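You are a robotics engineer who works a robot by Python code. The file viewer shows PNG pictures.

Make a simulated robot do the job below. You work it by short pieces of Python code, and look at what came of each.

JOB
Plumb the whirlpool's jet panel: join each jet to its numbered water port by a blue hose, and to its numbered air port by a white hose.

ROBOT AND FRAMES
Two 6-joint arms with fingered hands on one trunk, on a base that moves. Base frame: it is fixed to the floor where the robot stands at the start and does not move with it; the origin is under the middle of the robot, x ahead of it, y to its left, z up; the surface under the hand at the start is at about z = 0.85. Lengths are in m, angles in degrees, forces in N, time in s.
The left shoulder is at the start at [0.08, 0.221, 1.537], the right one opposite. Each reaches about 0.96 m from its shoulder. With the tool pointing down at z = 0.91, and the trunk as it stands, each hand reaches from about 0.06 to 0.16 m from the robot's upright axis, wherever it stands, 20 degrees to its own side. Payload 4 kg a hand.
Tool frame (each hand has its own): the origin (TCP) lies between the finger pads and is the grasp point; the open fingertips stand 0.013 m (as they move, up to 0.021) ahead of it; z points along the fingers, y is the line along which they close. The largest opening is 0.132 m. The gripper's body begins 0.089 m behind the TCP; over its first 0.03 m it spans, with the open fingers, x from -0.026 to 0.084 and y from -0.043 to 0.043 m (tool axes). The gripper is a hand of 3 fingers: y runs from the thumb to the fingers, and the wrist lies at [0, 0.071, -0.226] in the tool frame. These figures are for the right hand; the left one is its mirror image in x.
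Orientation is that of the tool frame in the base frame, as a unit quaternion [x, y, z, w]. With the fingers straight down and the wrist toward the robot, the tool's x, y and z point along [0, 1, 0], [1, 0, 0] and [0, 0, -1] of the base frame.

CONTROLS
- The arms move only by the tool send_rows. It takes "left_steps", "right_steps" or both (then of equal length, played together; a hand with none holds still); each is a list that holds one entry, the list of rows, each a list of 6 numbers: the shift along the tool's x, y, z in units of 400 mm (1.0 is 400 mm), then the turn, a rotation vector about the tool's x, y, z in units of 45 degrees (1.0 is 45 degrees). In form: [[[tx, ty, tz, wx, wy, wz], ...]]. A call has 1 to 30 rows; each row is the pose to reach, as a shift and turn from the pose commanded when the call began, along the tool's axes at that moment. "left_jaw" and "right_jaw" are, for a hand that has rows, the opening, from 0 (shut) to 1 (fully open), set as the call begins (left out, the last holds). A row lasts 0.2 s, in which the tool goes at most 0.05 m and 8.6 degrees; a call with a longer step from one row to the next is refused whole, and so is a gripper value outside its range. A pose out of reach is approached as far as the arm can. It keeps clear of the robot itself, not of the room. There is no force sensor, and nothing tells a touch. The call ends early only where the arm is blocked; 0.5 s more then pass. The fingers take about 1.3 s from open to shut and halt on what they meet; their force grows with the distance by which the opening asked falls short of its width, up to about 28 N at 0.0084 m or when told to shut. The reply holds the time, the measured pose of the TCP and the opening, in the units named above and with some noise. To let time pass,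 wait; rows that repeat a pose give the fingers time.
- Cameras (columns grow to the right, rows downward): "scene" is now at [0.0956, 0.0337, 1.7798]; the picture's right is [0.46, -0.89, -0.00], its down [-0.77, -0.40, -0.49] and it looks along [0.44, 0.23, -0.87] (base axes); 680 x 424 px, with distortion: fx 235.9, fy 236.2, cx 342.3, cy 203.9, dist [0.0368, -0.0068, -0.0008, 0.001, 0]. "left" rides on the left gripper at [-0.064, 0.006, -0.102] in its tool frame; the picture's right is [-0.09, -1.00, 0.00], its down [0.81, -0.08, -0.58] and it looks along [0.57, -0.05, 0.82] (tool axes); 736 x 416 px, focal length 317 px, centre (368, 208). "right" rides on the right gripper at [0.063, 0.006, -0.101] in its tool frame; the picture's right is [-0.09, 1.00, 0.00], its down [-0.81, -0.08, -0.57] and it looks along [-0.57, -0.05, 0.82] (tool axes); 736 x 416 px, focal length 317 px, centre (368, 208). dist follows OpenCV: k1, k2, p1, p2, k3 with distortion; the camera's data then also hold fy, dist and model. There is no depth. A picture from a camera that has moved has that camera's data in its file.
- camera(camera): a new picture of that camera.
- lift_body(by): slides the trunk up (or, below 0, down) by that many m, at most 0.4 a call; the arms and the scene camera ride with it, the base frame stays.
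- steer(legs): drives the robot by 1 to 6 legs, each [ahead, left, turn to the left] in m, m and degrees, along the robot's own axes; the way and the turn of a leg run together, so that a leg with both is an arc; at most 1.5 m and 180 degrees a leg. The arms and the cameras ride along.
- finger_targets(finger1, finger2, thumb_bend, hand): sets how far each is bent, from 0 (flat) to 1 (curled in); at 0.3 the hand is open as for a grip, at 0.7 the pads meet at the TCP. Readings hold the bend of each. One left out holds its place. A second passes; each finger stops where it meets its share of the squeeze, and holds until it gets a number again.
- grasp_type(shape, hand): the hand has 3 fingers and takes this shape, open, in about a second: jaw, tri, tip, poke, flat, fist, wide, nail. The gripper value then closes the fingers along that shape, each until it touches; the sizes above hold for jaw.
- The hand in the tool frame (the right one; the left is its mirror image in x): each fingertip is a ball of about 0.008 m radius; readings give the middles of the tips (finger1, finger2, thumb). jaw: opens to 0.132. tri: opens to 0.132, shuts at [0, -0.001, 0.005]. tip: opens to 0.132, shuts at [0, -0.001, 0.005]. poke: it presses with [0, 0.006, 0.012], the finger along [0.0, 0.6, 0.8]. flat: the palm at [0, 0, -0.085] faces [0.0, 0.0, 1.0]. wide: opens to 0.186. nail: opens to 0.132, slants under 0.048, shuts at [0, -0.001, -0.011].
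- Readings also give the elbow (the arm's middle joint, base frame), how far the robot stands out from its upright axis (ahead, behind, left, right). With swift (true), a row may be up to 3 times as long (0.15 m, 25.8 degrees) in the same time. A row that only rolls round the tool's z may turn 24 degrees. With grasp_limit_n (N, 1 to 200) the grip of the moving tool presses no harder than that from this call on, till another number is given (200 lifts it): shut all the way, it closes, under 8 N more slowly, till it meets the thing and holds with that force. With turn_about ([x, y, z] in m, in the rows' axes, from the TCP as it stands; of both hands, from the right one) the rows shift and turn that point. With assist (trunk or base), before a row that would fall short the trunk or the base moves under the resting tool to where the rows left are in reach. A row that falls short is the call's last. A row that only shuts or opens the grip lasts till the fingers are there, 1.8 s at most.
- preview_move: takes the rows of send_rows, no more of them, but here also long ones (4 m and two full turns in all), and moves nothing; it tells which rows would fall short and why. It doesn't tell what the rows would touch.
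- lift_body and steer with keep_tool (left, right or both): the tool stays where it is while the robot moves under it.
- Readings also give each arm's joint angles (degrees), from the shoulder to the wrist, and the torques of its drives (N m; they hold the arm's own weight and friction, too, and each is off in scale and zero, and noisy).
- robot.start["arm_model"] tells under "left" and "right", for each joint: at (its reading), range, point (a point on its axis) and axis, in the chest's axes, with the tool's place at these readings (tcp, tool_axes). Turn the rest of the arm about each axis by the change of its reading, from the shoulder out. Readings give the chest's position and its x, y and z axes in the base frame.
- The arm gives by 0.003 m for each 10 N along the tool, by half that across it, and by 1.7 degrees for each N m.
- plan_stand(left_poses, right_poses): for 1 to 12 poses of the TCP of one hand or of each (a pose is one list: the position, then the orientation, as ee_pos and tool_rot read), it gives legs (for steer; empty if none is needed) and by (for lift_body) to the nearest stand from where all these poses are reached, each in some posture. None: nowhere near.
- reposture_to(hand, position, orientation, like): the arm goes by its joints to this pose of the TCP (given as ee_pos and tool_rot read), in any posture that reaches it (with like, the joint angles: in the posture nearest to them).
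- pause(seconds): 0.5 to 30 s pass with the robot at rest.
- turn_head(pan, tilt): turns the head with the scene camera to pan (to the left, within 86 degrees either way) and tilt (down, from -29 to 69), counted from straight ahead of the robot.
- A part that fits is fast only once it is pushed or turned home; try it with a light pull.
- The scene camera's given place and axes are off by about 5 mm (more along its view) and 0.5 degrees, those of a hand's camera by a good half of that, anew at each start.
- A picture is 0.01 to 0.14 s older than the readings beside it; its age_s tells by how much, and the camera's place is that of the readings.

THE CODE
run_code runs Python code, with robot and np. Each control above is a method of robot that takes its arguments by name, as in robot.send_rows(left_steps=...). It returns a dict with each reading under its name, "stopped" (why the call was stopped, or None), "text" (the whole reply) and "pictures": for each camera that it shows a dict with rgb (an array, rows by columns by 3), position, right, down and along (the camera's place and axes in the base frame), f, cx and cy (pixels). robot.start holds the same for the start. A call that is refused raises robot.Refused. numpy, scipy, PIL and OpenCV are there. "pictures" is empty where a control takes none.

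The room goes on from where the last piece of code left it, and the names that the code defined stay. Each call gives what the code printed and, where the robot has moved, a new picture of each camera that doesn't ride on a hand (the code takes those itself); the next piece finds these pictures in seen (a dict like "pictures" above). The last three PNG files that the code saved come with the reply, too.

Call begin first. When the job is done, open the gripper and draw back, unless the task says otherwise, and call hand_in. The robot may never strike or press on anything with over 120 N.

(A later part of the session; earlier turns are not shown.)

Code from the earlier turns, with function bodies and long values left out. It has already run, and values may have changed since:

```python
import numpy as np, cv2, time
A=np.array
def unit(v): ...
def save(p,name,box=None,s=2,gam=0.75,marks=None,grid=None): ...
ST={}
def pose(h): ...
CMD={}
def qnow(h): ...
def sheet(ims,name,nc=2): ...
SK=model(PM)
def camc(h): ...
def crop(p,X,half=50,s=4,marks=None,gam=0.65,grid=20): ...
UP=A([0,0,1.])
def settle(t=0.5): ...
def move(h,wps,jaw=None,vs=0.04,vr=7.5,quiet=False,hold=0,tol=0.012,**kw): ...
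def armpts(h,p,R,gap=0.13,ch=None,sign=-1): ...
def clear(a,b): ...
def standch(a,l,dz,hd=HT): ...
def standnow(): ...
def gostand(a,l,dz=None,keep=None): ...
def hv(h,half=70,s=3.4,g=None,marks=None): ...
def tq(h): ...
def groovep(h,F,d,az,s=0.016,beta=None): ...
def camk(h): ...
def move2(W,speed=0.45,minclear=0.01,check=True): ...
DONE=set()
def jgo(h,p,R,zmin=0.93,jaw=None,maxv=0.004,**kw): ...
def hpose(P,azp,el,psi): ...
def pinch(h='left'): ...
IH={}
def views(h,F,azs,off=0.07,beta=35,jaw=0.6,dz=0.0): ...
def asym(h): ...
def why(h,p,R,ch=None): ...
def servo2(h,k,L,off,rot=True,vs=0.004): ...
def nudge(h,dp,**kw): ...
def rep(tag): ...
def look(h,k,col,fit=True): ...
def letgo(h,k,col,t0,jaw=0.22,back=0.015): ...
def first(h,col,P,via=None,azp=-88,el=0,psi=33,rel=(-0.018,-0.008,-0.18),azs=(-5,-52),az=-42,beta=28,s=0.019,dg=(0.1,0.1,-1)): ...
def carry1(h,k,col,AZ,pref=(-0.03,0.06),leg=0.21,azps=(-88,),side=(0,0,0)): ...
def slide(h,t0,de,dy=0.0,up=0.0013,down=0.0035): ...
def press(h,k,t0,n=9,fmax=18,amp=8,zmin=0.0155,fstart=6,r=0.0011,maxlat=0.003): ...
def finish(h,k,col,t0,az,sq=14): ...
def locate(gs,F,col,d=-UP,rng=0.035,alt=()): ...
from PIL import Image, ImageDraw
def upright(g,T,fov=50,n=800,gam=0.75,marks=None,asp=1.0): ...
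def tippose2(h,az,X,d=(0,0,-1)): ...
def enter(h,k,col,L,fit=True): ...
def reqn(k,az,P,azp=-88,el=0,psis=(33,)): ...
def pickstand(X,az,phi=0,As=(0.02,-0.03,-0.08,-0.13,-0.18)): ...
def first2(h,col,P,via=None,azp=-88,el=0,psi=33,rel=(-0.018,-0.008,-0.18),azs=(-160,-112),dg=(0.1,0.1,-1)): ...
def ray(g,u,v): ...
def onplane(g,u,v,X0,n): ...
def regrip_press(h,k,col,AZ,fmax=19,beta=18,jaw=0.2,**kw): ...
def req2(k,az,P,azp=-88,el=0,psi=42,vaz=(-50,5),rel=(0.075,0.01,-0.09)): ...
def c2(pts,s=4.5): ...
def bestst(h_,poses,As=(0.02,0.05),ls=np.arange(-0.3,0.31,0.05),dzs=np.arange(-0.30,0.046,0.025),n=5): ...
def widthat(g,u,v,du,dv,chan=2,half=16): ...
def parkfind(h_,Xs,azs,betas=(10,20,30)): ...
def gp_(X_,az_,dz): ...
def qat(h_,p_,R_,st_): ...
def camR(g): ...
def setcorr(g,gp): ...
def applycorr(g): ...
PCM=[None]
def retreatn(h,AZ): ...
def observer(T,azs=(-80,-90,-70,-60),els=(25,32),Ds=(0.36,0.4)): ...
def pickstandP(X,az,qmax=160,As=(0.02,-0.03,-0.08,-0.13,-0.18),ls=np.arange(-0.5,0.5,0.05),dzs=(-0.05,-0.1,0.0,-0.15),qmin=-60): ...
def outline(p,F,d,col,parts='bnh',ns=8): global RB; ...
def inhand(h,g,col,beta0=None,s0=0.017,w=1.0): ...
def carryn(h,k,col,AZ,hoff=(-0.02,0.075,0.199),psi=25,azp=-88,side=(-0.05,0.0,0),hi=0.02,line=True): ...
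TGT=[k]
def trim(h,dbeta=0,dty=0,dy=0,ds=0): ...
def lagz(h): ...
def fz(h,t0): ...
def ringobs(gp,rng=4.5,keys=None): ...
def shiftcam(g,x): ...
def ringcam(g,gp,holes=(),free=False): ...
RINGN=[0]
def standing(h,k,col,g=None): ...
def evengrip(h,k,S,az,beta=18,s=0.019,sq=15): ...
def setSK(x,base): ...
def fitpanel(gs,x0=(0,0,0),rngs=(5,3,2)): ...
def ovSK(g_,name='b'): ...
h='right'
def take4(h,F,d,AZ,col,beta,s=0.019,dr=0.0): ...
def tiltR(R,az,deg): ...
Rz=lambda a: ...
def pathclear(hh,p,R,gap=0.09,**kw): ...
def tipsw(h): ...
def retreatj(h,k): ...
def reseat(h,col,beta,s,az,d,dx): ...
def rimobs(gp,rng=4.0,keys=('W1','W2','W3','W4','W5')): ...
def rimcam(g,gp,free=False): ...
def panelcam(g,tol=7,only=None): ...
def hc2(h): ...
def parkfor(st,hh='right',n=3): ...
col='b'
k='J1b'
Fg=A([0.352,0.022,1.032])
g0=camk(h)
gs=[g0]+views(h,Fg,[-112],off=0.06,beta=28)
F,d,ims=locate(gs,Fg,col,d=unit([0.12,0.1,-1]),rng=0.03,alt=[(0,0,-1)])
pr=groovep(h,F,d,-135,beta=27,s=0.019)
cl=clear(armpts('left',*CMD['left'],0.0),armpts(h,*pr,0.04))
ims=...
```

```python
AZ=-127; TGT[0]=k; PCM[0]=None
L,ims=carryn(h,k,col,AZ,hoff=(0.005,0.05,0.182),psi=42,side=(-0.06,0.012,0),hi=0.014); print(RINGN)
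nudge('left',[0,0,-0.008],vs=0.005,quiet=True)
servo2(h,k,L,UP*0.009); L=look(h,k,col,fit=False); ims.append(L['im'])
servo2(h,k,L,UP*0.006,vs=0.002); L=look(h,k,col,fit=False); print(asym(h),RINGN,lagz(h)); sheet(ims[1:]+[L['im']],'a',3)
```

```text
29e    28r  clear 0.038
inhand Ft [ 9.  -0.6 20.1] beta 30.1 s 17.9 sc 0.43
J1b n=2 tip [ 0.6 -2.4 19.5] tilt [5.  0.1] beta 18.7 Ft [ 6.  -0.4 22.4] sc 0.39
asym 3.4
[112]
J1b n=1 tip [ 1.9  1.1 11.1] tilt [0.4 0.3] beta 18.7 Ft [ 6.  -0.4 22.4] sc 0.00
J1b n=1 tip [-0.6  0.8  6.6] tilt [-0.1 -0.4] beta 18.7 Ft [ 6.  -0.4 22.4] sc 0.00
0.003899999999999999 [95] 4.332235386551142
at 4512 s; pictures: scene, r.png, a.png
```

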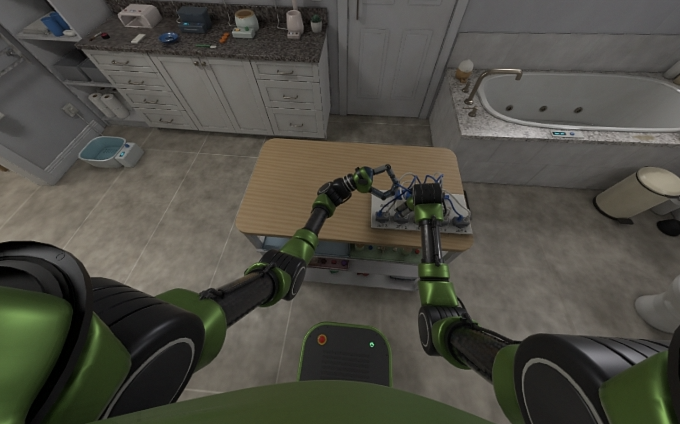

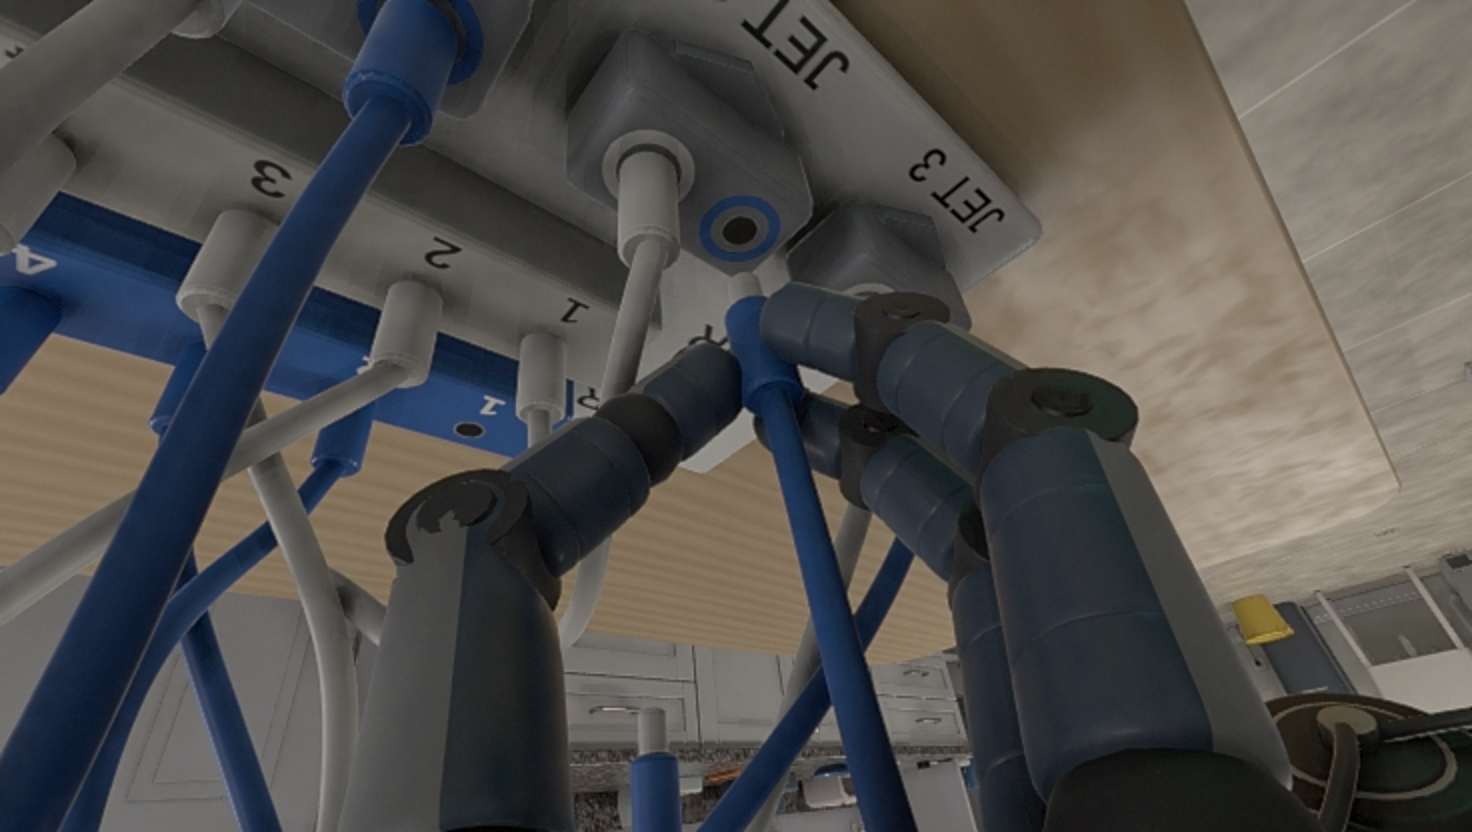

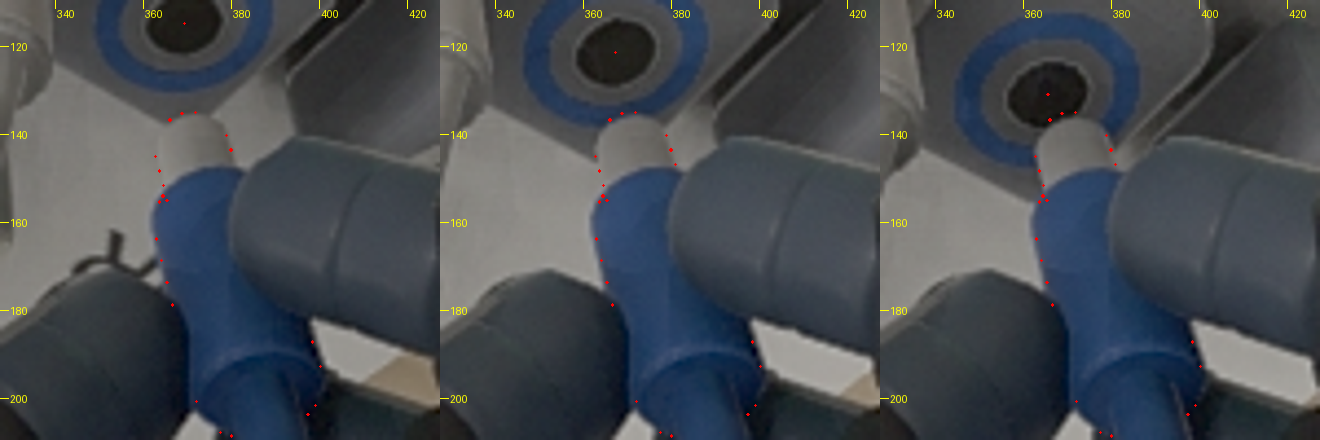

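```python
settle(1.0); print((pose(h)[0]-CMD[h][0])*1000,np.degrees((pose(h)[1]*CMD[h][1].inv()).as_rotvec()).round(2),tq(h).round(1)); g=camc(h); save(g,'r'); save(camc('left'),'l')
```

```text
[1.8784 2.7008 4.3322] [-0.1  -0.17  0.08] [-0.3 11.2 -0.2  2.1 -0.4 -0.2 -0.8]
at 4513 s; pictures: scene, r.png, l.png
```

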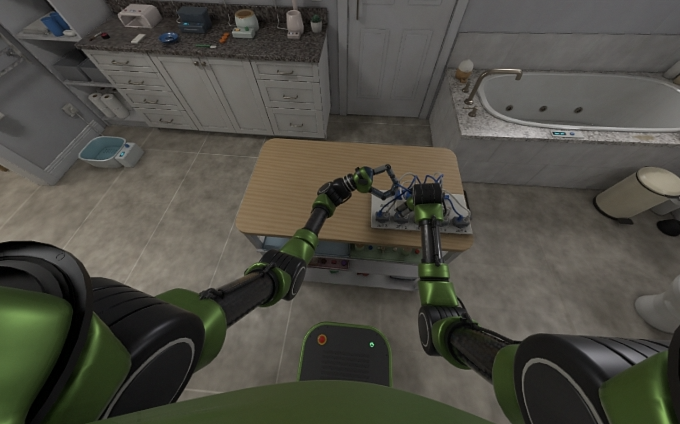

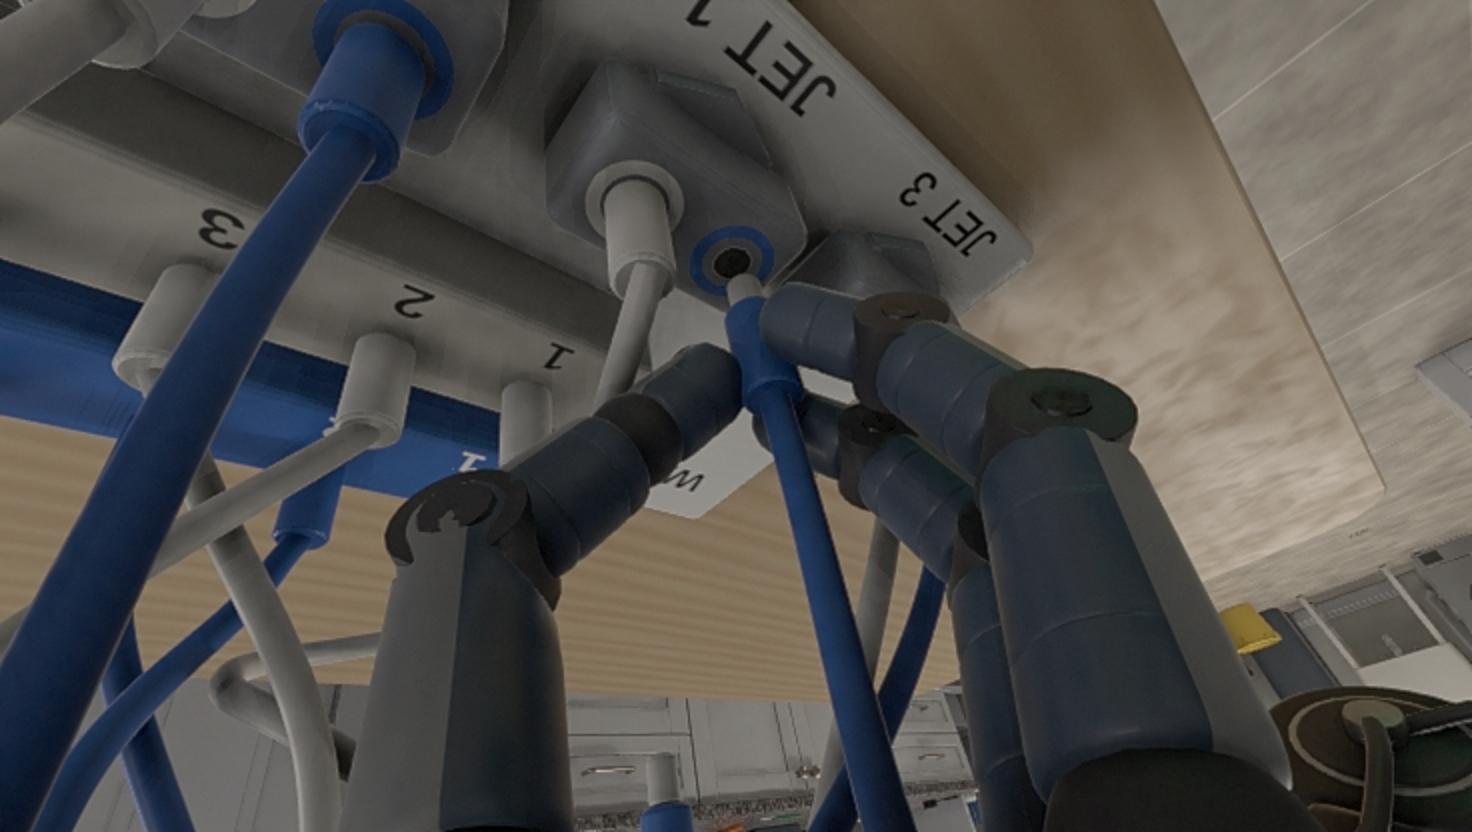

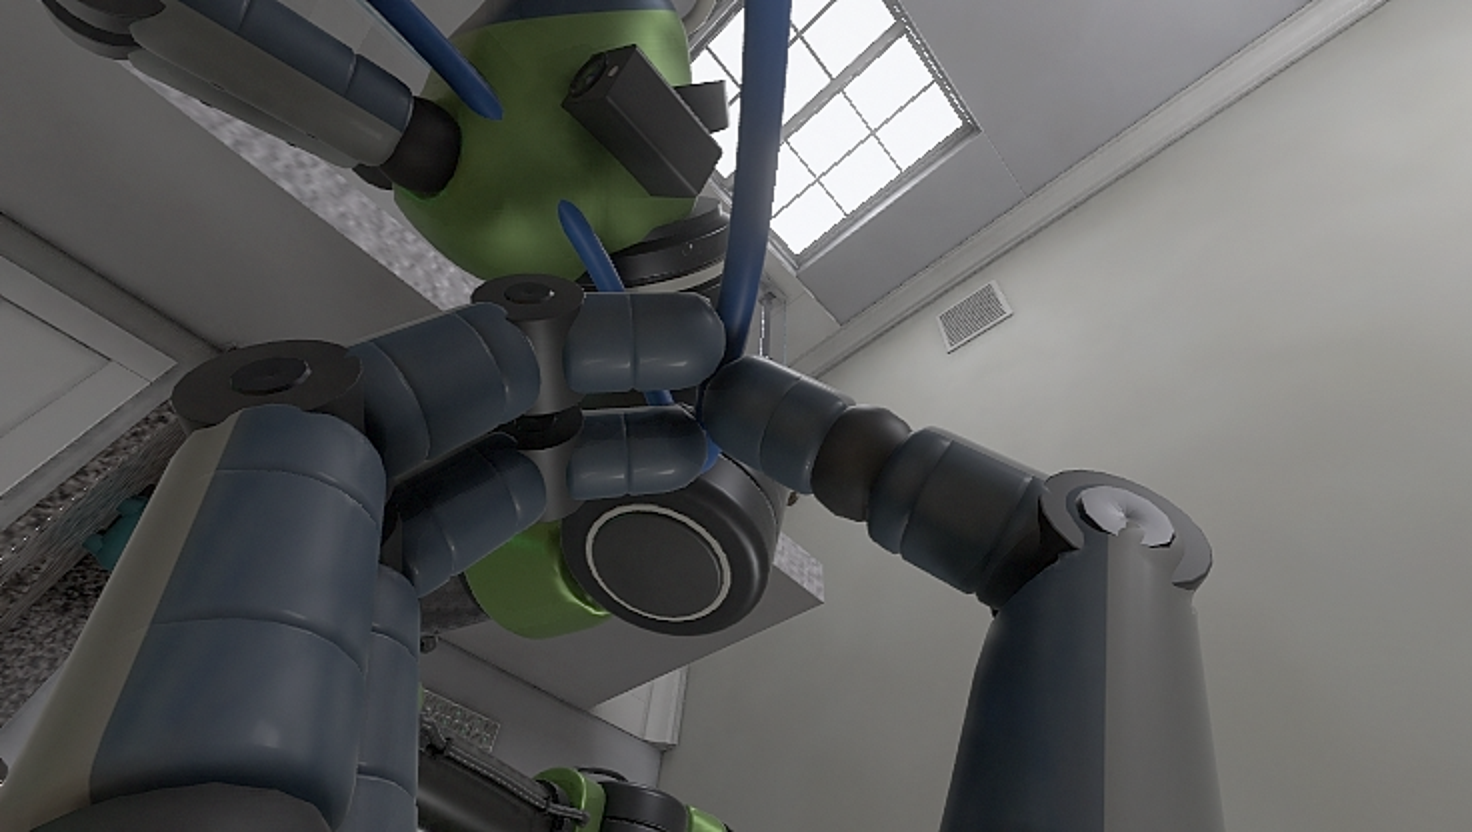

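```python
nudge('left',[0.006,0.01,-0.003],vs=0.004,quiet=True); settle(); print(((pose(h)[0]-CMD[h][0])*1000).round(1),ST['left_fingertips'])
for i in range(3):
    nudge(h,[0,0,0.003],vs=0.002,quiet=True); settle(); print('lag',((pose(h)[0]-CMD[h][0])*1000).round(1),'z %.1f'%((pose(h)[0][2]-SK[k][2])*1000),tq(h).round(1))
print(qnow(h).round(0),why(h,*CMD[h])); L=look(h,k,col,fit=False); save(camc(h),'r')
```

```text
[1.9 2.7 4.3] [[-0.0116, 0.005, -0.0114], [0.0124, 0.0061, -0.0098], [-0.0005, -0.0091, -0.012]]
lag [1.9 1.8 3.8] z 40.7 [-0.5 12.2 -0.6  3.  -0.2  0.2 -0.6]
lag [1.1 2.1 2.1] z 42.0 [-0.6 13.1 -0.4  3.1 -0.2  0.6 -0.5]
lag [1.6 1.1 1.2] z 44.1 [-1.  15.1 -0.2  3.4 -0.1  0.8 -0.4]
[  -3.    8.   97.  -13.  -72. -126.]   33e 
J1b n=1 tip [-2.2  0.3 13.3] tilt [-0.4 -0.3] beta 18.7 Ft [ 6.  -0.4 22.4] sc 0.00
at 4519 s; pictures: scene, r.png
```

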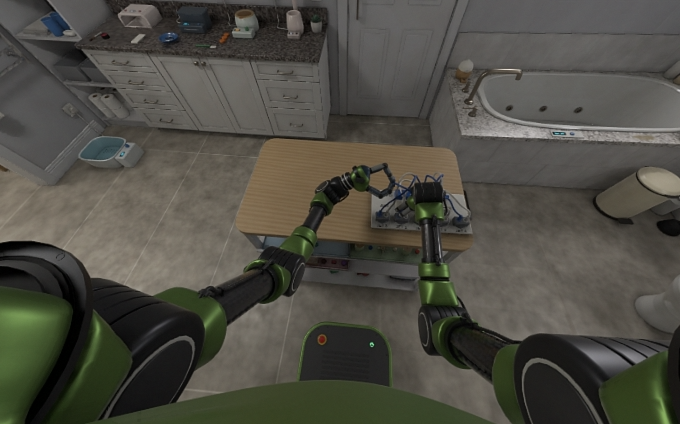

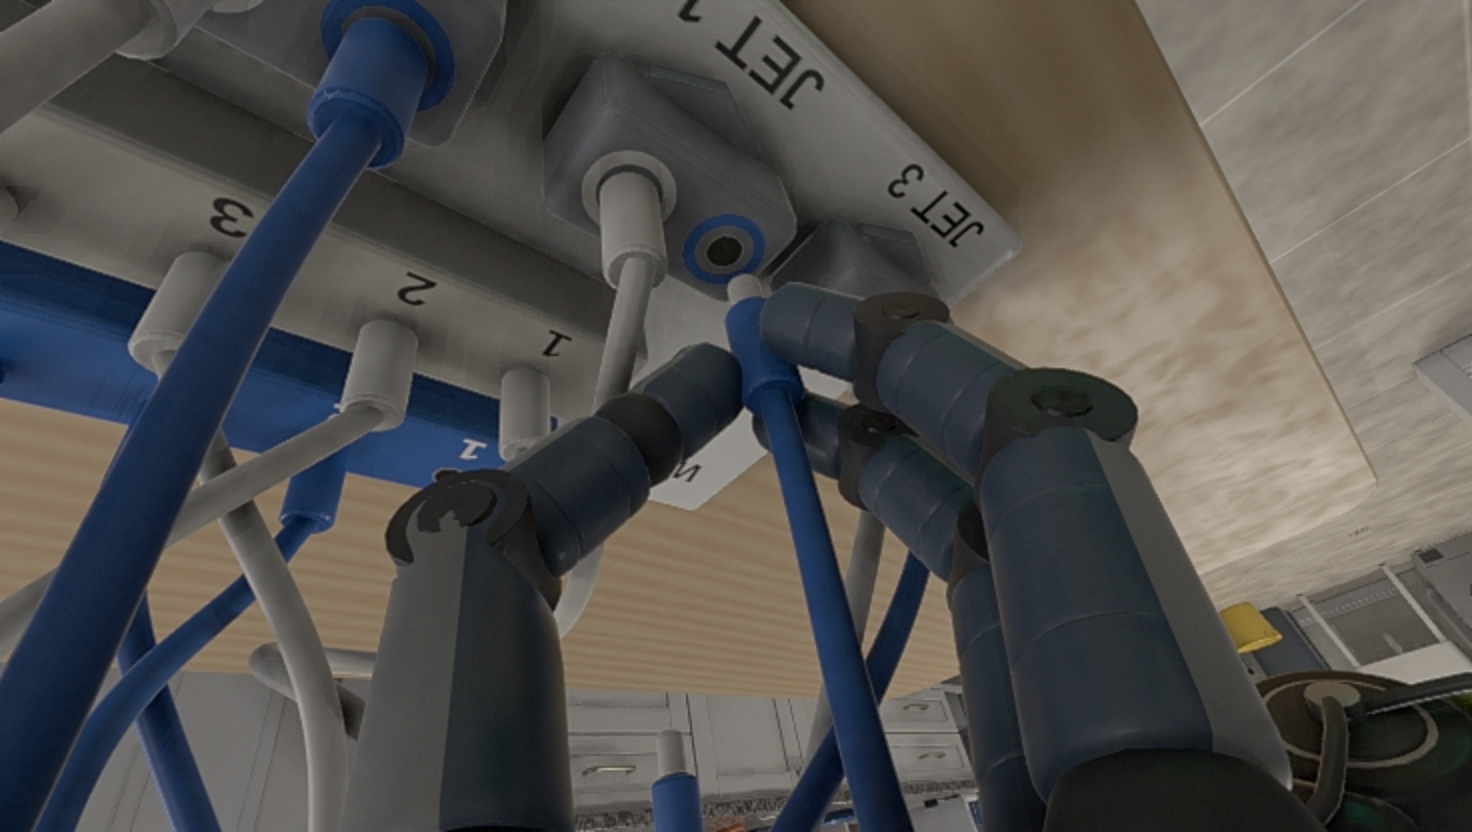

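```python
def lagv(h): return ((pose(h)[0]-CMD[h][0])*1000).round(1)
ims=[]
nudge(h,[0.006,0.016,0.001],vs=0.003,quiet=True); settle(); print(lagv(h),tq(h).round(1)); ims.append(camc(h)['rgb'])
nudge(h,[0.002,0.0,-0.010],vs=0.003,quiet=True); settle(); print(lagv(h),tq(h).round(1)); L=look(h,k,col,fit=False); ims.append(camc(h)['rgb'])
servo2(h,k,L,UP*0.0055,vs=0.003); L=look(h,k,col,fit=False); print(lagv(h),tq(h).round(1),asym(h)); ims.append(camc(h)['rgb'])
Image.fromarray(np.vstack(ims)).save('b.png'); sheet([L['im']],'a',1)
```

```text
[0.3 0.7 0.7] [-1.  15.4 -0.6  3.8  0.1  0.9 -0.4]
[1.1 1.8 1.3] [-1.2 13.   0.1  3.  -0.2  0.3 -0.6]
J1b n=2 tip [ 6.5 16.   4.3] tilt [-0.1 -0.2] beta 18.7 Ft [ 6.  -0.4 22.4] sc 0.00
J1b n=1 tip [ 0.2 -0.1  6.4] tilt [-0.2 -0.5] beta 18.7 Ft [ 6.  -0.4 22.4] sc 0.00
[1.6 1.5 2.2] [-0.1 11.5 -0.6  2.6 -0.4 -0.  -0.7] 0.003299999999999999
at 4525 s; pictures: scene, b.png, a.png
```

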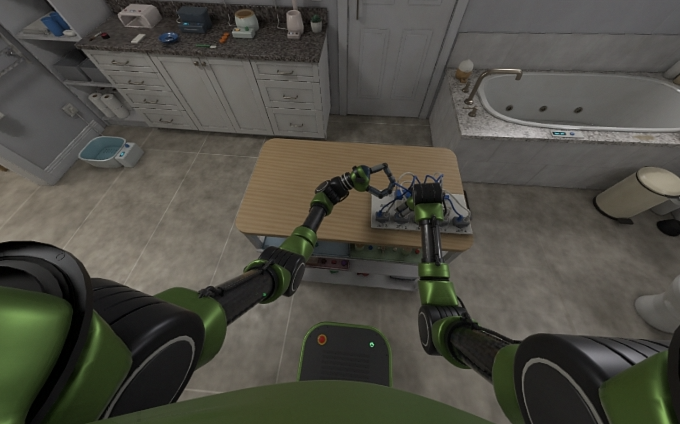

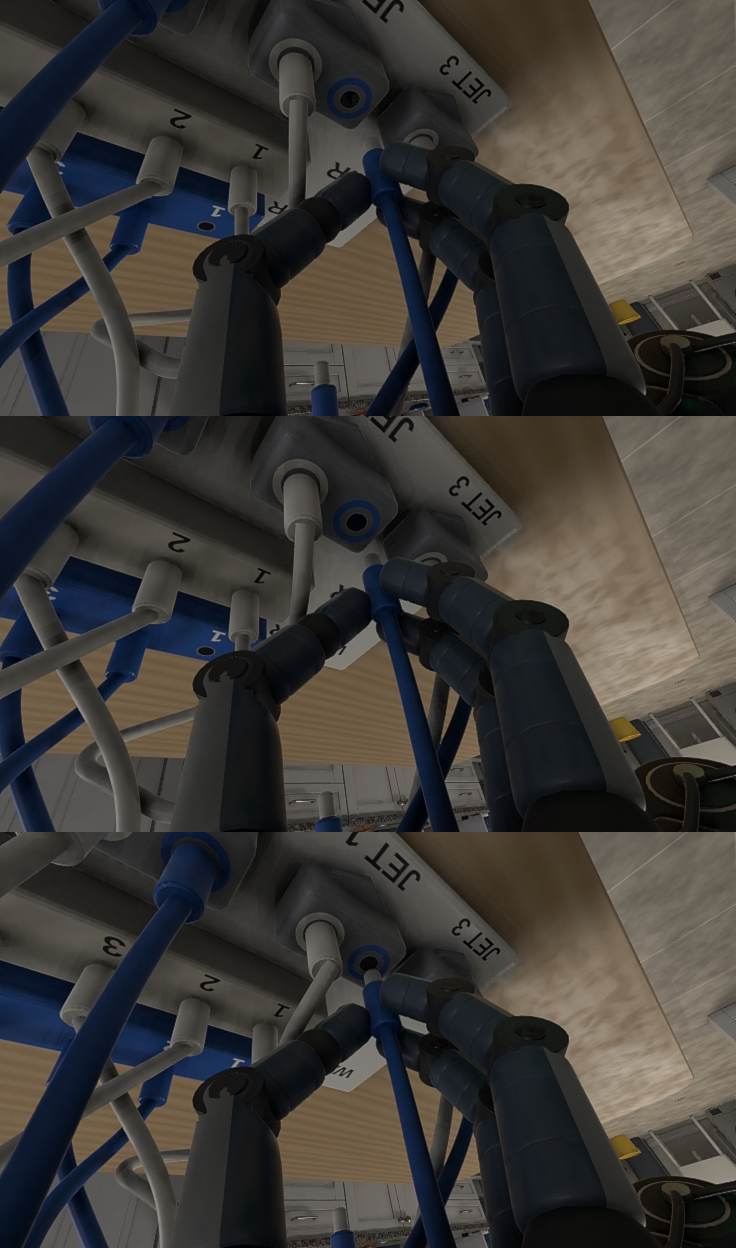

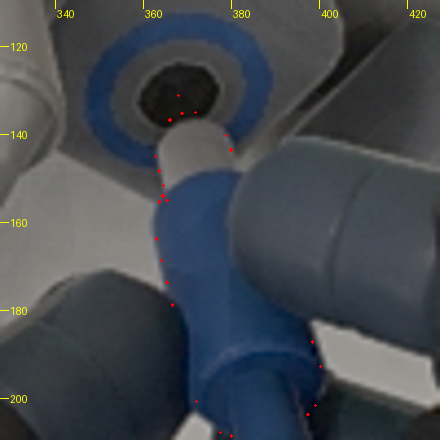

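```python
trim(h,dbeta=-1.9); L=look(h,k,col,fit=False)
t0,i2=enter(h,k,col,L,fit=False); sheet([i.resize((400,400)) for i in i2],'a',3); print(asym(h),lagv(h)); L=look(h,k,col,fit=False)
```

```text
J1b n=1 tip [0.7 0.7 6.5] tilt [0.9 0.9] beta 16.8 Ft [ 5.4 -0.4 22.5] sc 0.00
J1b n=0* tip [-0.6 -1.9  3.6] tilt [1.1 1.1] beta 16.8 Ft [ 5.4 -0.4 22.5] sc 0.00
J1b n=0* tip [-0.3 -0.7  1.5] tilt [1. 1.] beta 16.8 Ft [ 5.4 -0.4 22.5] sc 0.00
forces [5.7 5.3 3.9]
0.004200000000000001 [2.5 0.3 3.6]
J1b n=0* tip [ 0.7  0.2 -2.8] tilt [0.8 0.8] beta 16.8 Ft [ 5.4 -0.4 22.5] sc 0.00
at 4531 s; pictures: scene, a.png
```

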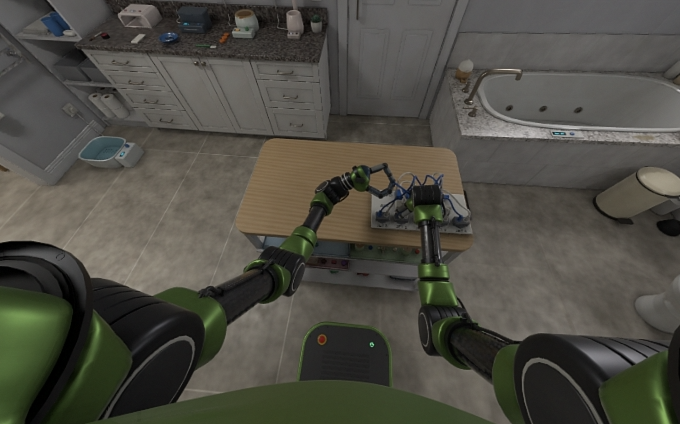

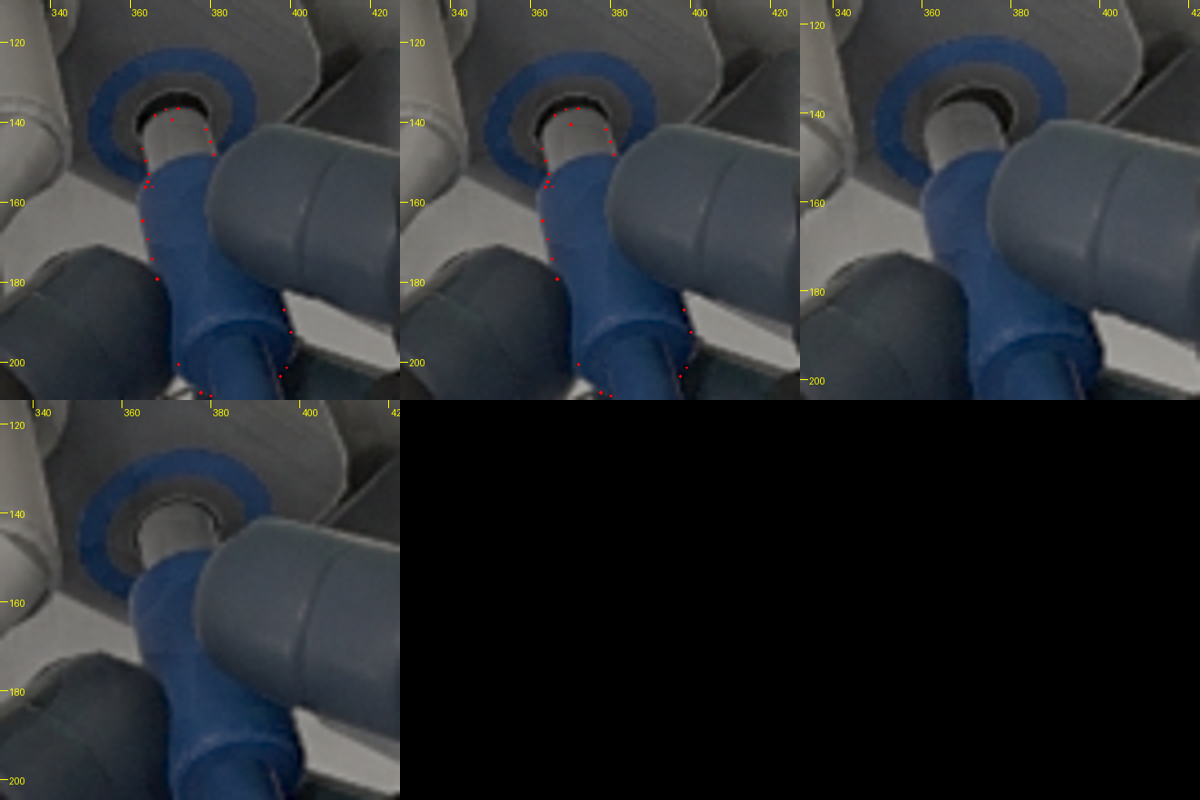

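```python
ims=press(h,k,t0,n=2,fmax=10,fstart=1,amp=5); print(asym(h))
move(h,CMD[h],jaw=0,hold=3,grasp_limit_n=15,quiet=True); settle(); print(asym(h))
ims+=press(h,k,t0,n=6,fmax=22,amp=6,zmin=0.0155); S=standing(h,k,col); print(lagv(h))
sheet([i.resize((330,330)) for i in ims[-7:]+[S['im']]],'a',4); save(S['gp'],'r')
```

```text
7(2,2)z27 5(-0,-1)z23 [[0.0114, 0.0089, 0.0052], [-0.0121, 0.004, 0.0028], [-0.0001, -0.0089, 0.0021]]
0.0049
0.0073
9(1,1)z24 8(1,1)z20 12(-1,-1)z20 12(-2,-1)z18 15(-1,-2)z17 15(-4,-5)z15 [[0.0116, 0.0099, 0.0065], [-0.012, 0.0023, 0.0024], [0.0006, -0.0052, -0.0002]]
standing J1b n=0 r=97 gap 1.8 mm tilt [ 2.7 -1. ] off [-0.4  0.2] sc 0.28
[ 5.   1.5 10.4]
at 4556 s; pictures: scene, a.png, r.png
```

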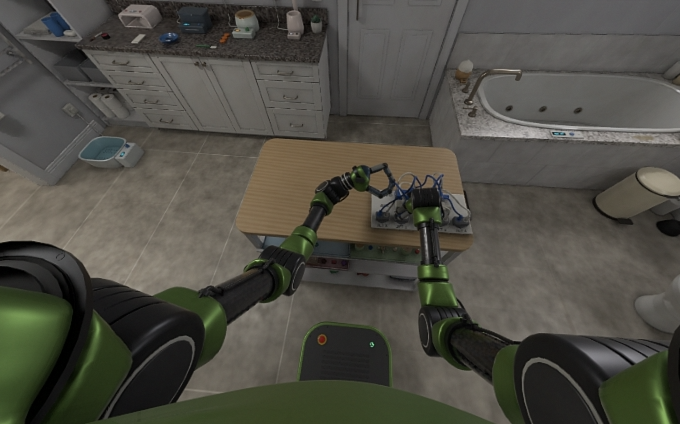

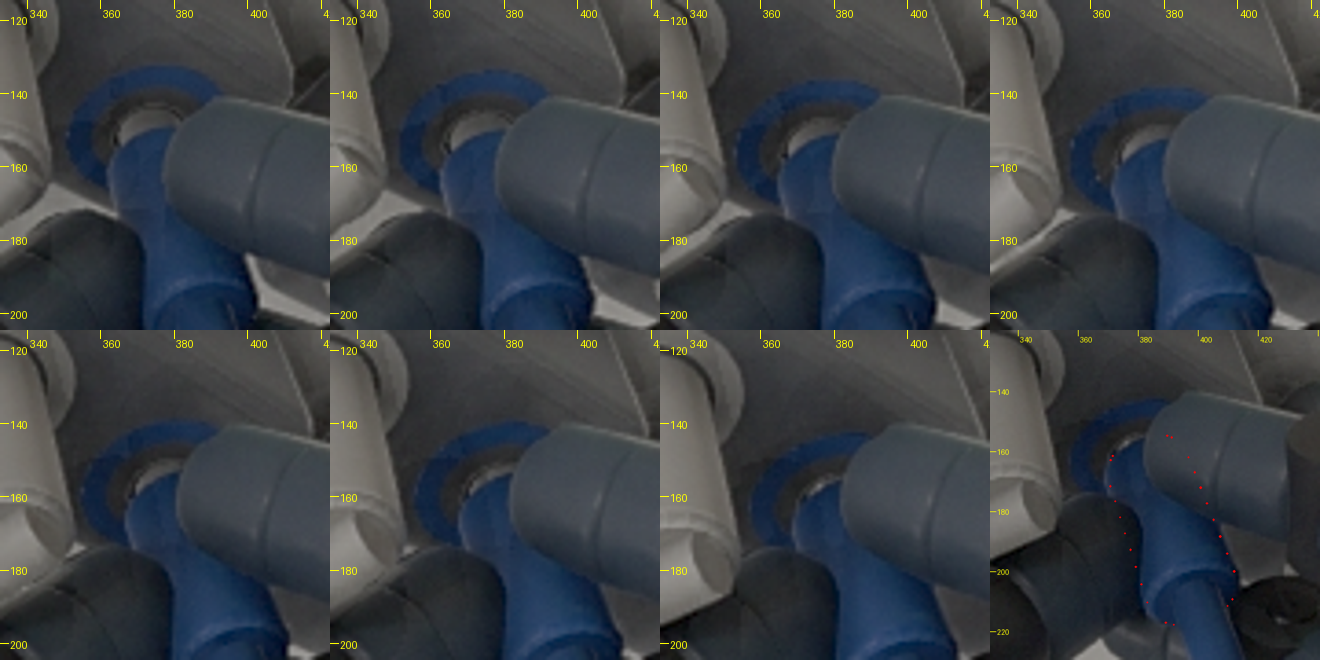

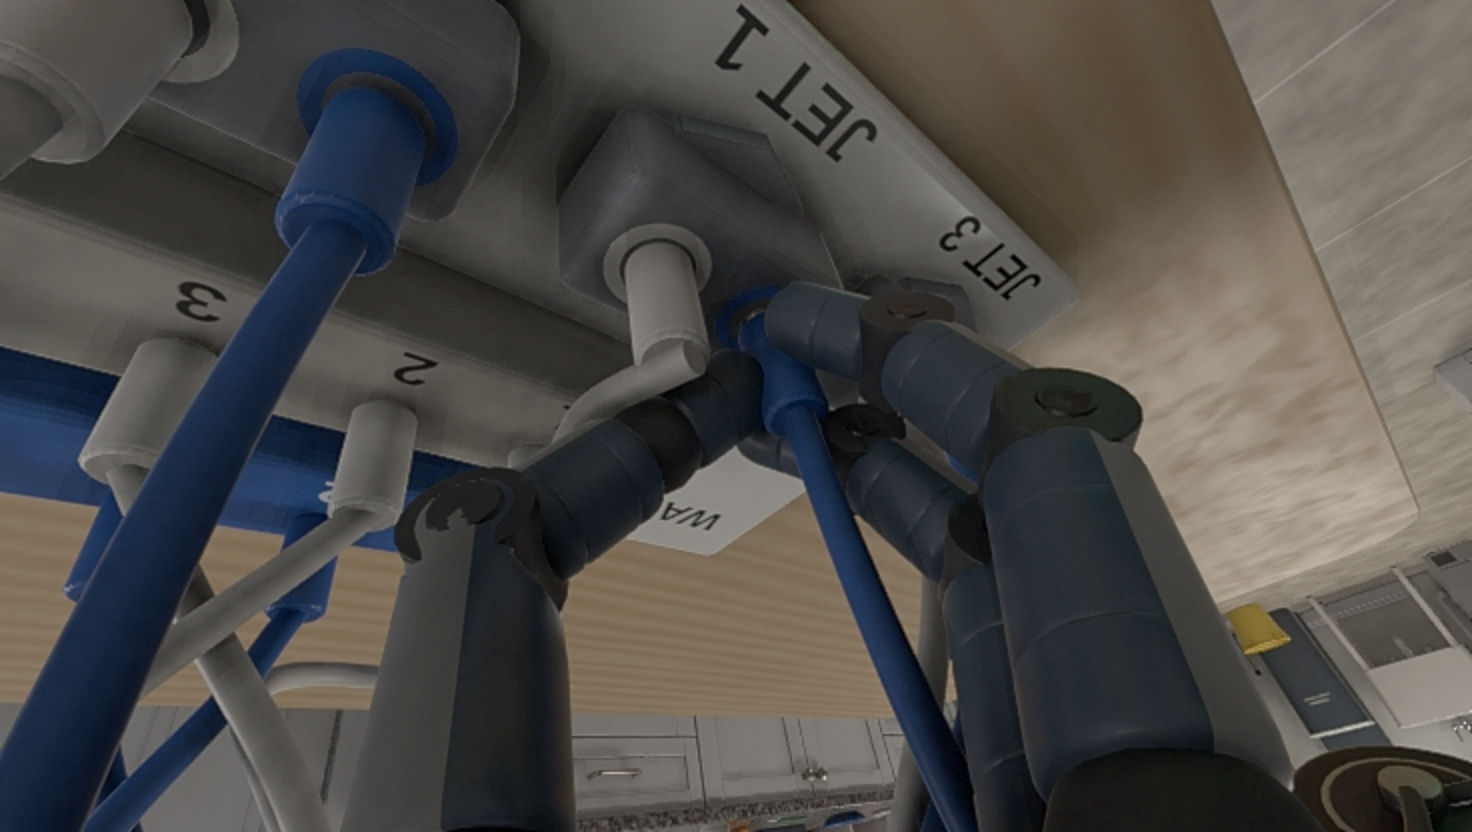

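```python
nudge(h,[0.003,0.001,0.005],vs=0.003,quiet=True)
S,i2=letgo(h,k,col,t0,jaw=0.17,back=0.008); print(lagv(h)); sheet([i.resize((440,440)) for i in i2+[crop(S['gp'],SK[k]+UP*0.008,30,7.3)]],'a',3)
```

```text
standing J1b n=0 r=120 gap 3.5 mm tilt [3.5 1.7] off [ 0.  -0.2] sc 0.60
[0.9 1.1 1.6]
at 4560 s; pictures: scene, a.png
```

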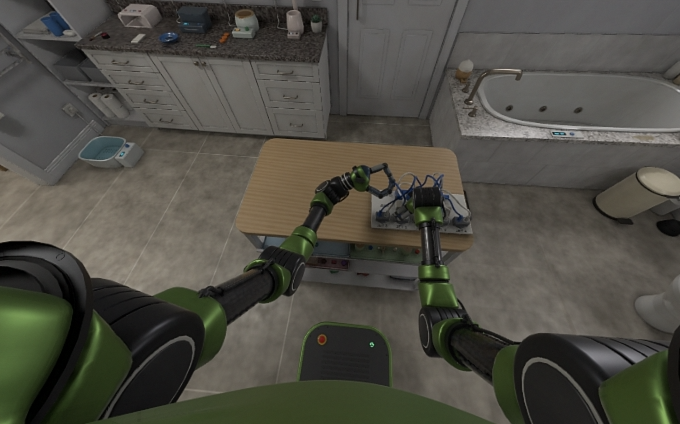

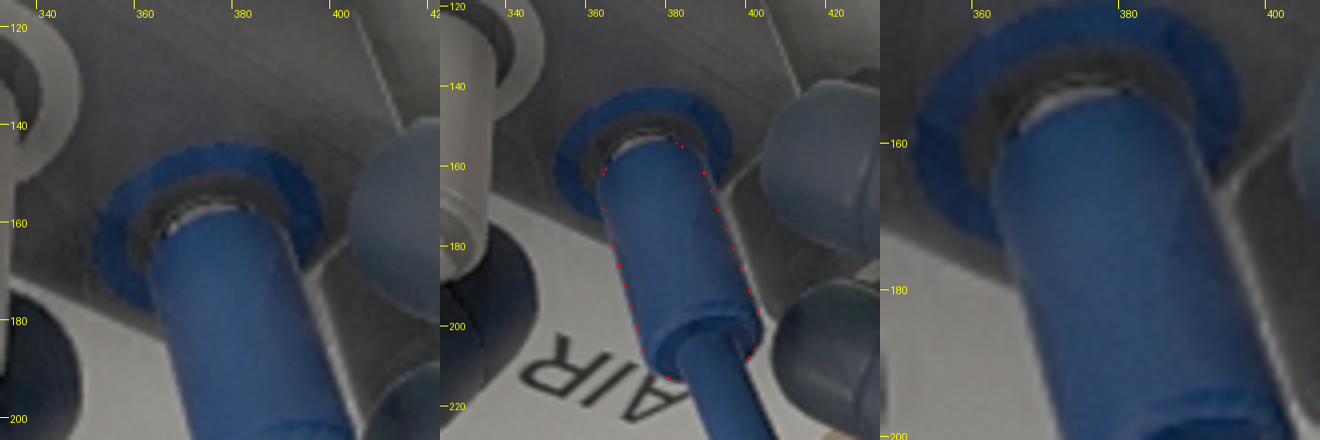

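```python
t0=evengrip(h,k,S,AZ,beta=18,sq=17); ims=press(h,k,t0,fmax=20,amp=8,n=7,fstart=3)[-4:]
S,i2=letgo(h,k,col,t0,jaw=0.17,back=0.008); ims+=i2+[crop(S['gp'],SK[k]+UP*0.008,30,7.3)]
sheet([i.resize((330,330)) for i in ims],'a',4)
```

```text
grip [[0.012, 0.0108, 0.005], [-0.0129, 0.0131, 0.0051], [0.0005, -0.0072, 0.0041]] asym -2.3
grip [[0.0116, 0.01, 0.0054], [-0.012, 0.0122, 0.0048], [0.0002, -0.0083, 0.0044]] asym -2.2
grip [[0.0121, 0.0116, 0.0054], [-0.0121, 0.01, 0.0048], [0.0002, -0.0092, 0.0036]] asym 1.6
4(2,1)z24 6(-0,-2)z23 8(-1,-3)z22 9(0,-1)z20 14(-2,-3)z20 15(-0,-1)z19 20(-2,-4)z19 [[0.0122, 0.0131, 0.0056], [-0.0119, 0.0058, 0.0045], [-0.0002, -0.0049, 0.002]]
standing J1b n=0 r=104 gap -0.1 mm tilt [ 3.3 -0.5] off [-0.1 -0. ] sc 0.57
at 4604 s; pictures: scene, a.png
```

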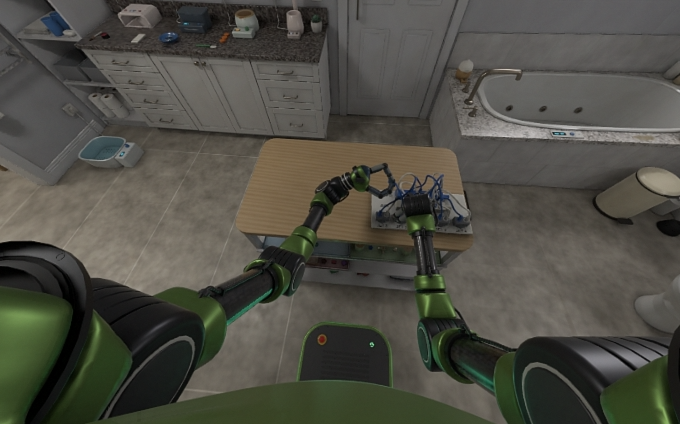

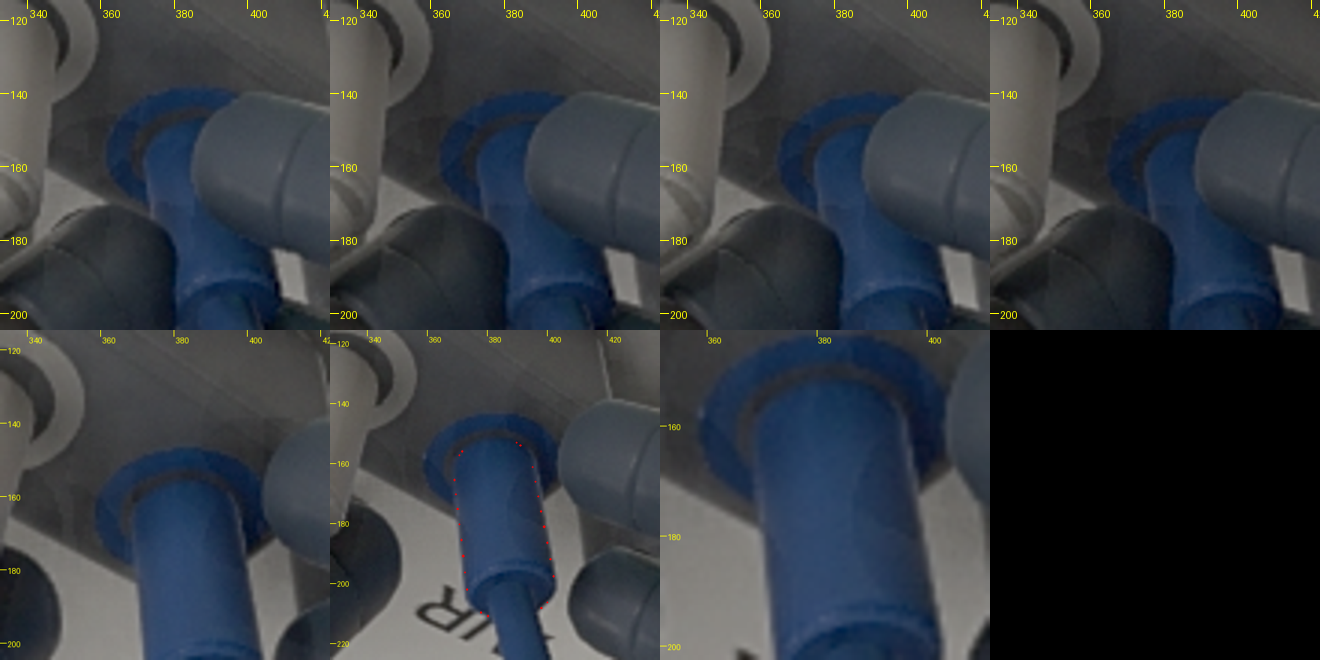

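```python
DONE.add('J1b'); p0,R0=CMD[h]; up=max(0.0,SK[k][2]+0.044-tipsw(h)[2][2]); ims=[]; print((tipsw(h)-SK[k]).round(4),up)
move2({h:[(p0+A([0,0.001,up]),R0)]},speed=0.1); settle(0.5); ims.append(camc(h)['rgb'])
move2({h:[(p0+A([-0.035,0.003,up+0.004]),R0)]},speed=0.12); settle(0.5); ims.append(camc(h)['rgb'])
move2({h:[(p0+A([-0.075,-0.003,up+0.012]),R0)]},speed=0.15); settle(0.5); ims.append(camc(h)['rgb'])
Image.fromarray(np.vstack(ims)).save('a.png'); print(ST['left_fingertips']); hv('left').save('b.png')
```

```text
[[-0.0205  0.0012  0.0112]
 [-0.0077  0.0194  0.0188]
 [ 0.0177 -0.0135  0.0162]] 0.02782342836068563
[[-0.0116, 0.0064, -0.0102], [0.0115, 0.0068, -0.01], [-0.0007, -0.0077, -0.0127]]
at 4612 s; pictures: scene, a.png, b.png
```

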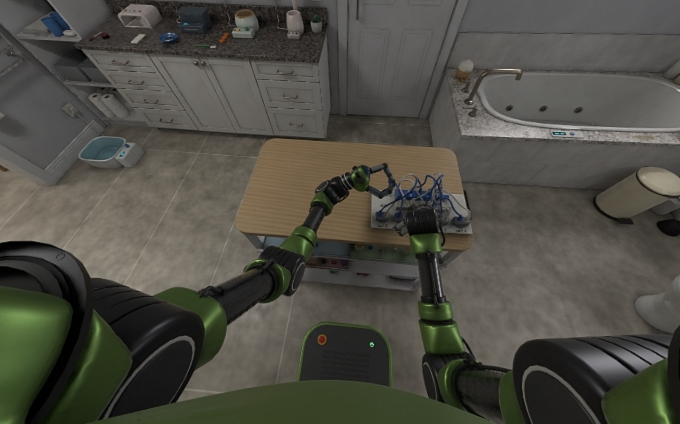

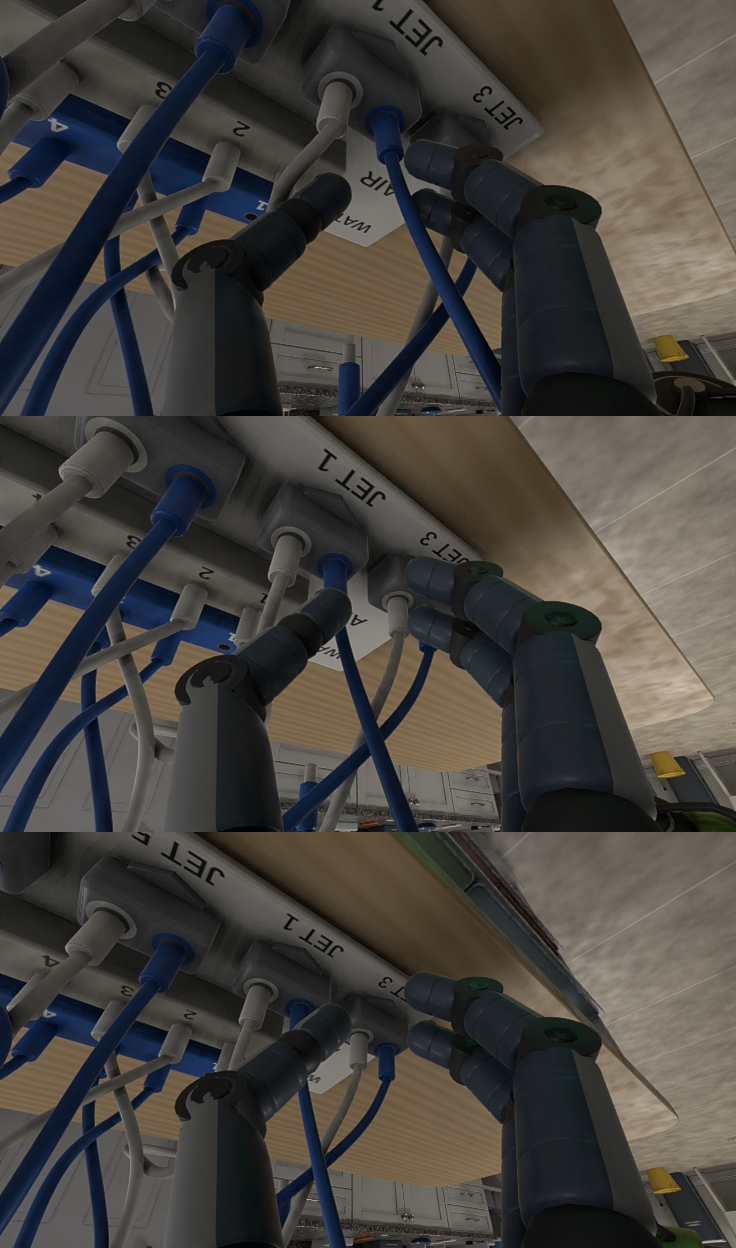

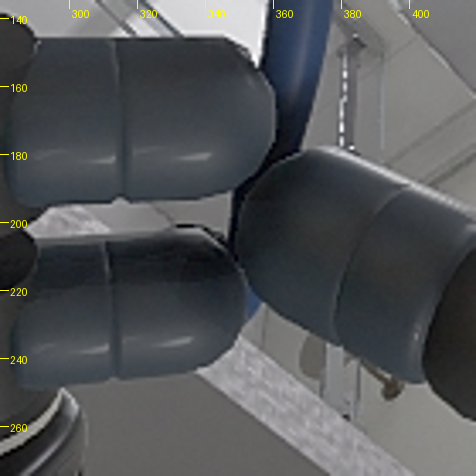

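```python
TGT[0]=None; print(pinch())
p0,R0=CMD[h]; move2({h:[(p0+A([-0.025,-0.04,0.03]),R0),(p0+A([-0.025,-0.14,0.13]),R0)],'left':[hpose([0.432,0.045,1.105],-88,0,42),hpose([0.44,0.04,1.112],-90,0,40)]},speed=0.3)
move(h,CMD[h],jaw=0.6,hold=3,quiet=True,grasp_limit_n=200)
p1,R1=parkfind('right',[(0.44,-0.28,1.16),(0.46,-0.25,1.17),(0.5,-0.25,1.17),(0.48,-0.3,1.15)],(-50,-60),betas=(10,20))
pc=pathclear(h,p1,R1,zmin=1.04); print(pc)
assert pc[-1]>0.005 and pc[0]>1
jgo(h,p1,R1,zmin=1.04); print(qnow(h).round(0))
print([why('left',*CMD['left'],standch(0.005,-0.02,z_)) for z_ in(-0.054,0.044)])
pb=pinch(); gostand(0.005,-0.02,standnow()[2],keep='left'); gostand(0.005,-0.02,0.044,keep='left'); print(pinch()-pb,CMD[h][0],standnow())
if standnow()[2]<0.035: gostand(0.005,-0.02,0.044,keep='left'); print(standnow())
P2=A([0.478,0.025,1.11])
move2({'left':hpose(P2,-95,0,48)},speed=0.2); settle(2.0); Fg=pinch()+A([0.078,0.005,-0.1])
gs=views(h,Fg,[-48,-3],off=0.06,beta=28,dz=0.01)
F,d,ims=locate(gs,Fg,col,rng=0.035,alt=[(0.6,0.0,-0.8)]); print(F-pinch())
sheet(ims,'a',3); save(gs[-1],'r')
```

```text
[0.4272 0.0467 1.0886]
[(np.float64(12.238084436852489), (0.5, -0.25, 1.17), -60, 10), (np.float64(11.561871895153985), (0.48, -0.3, 1.15), -60, 10), (np.float64(11.451535232292414), (0.5, -0.25, 1.17), -60, 20)]
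(9, 3, array([  27.,   42.,   86.,   36., -103.,  151.]), np.float64(0.017))
[  27.   42.   87.   36. -103.  151.]
['  18e ', '  23e ']
stand [ 0.004 -0.025 -0.054  7.4  ]
stand [ 0.004 -0.025  0.044  7.4  ]
[ 0.0006 -0.0019  0.0015] [ 0.6973 -0.3591  1.2913] (np.float64(0.003967023986578268), np.float64(-0.024711793150030872), 0.044499999999999984, 7.4)
view az -48 beta 28 margin 13
view az -3 beta 28 margin 10
locate [0.5703 0.0195 1.0299] [-0.0215  0.0226 -0.9995] [np.float64(0.61), np.float64(0.57)]
[ 0.0923 -0.0055 -0.0801]
at 4656 s; pictures: scene, a.png, r.png
```

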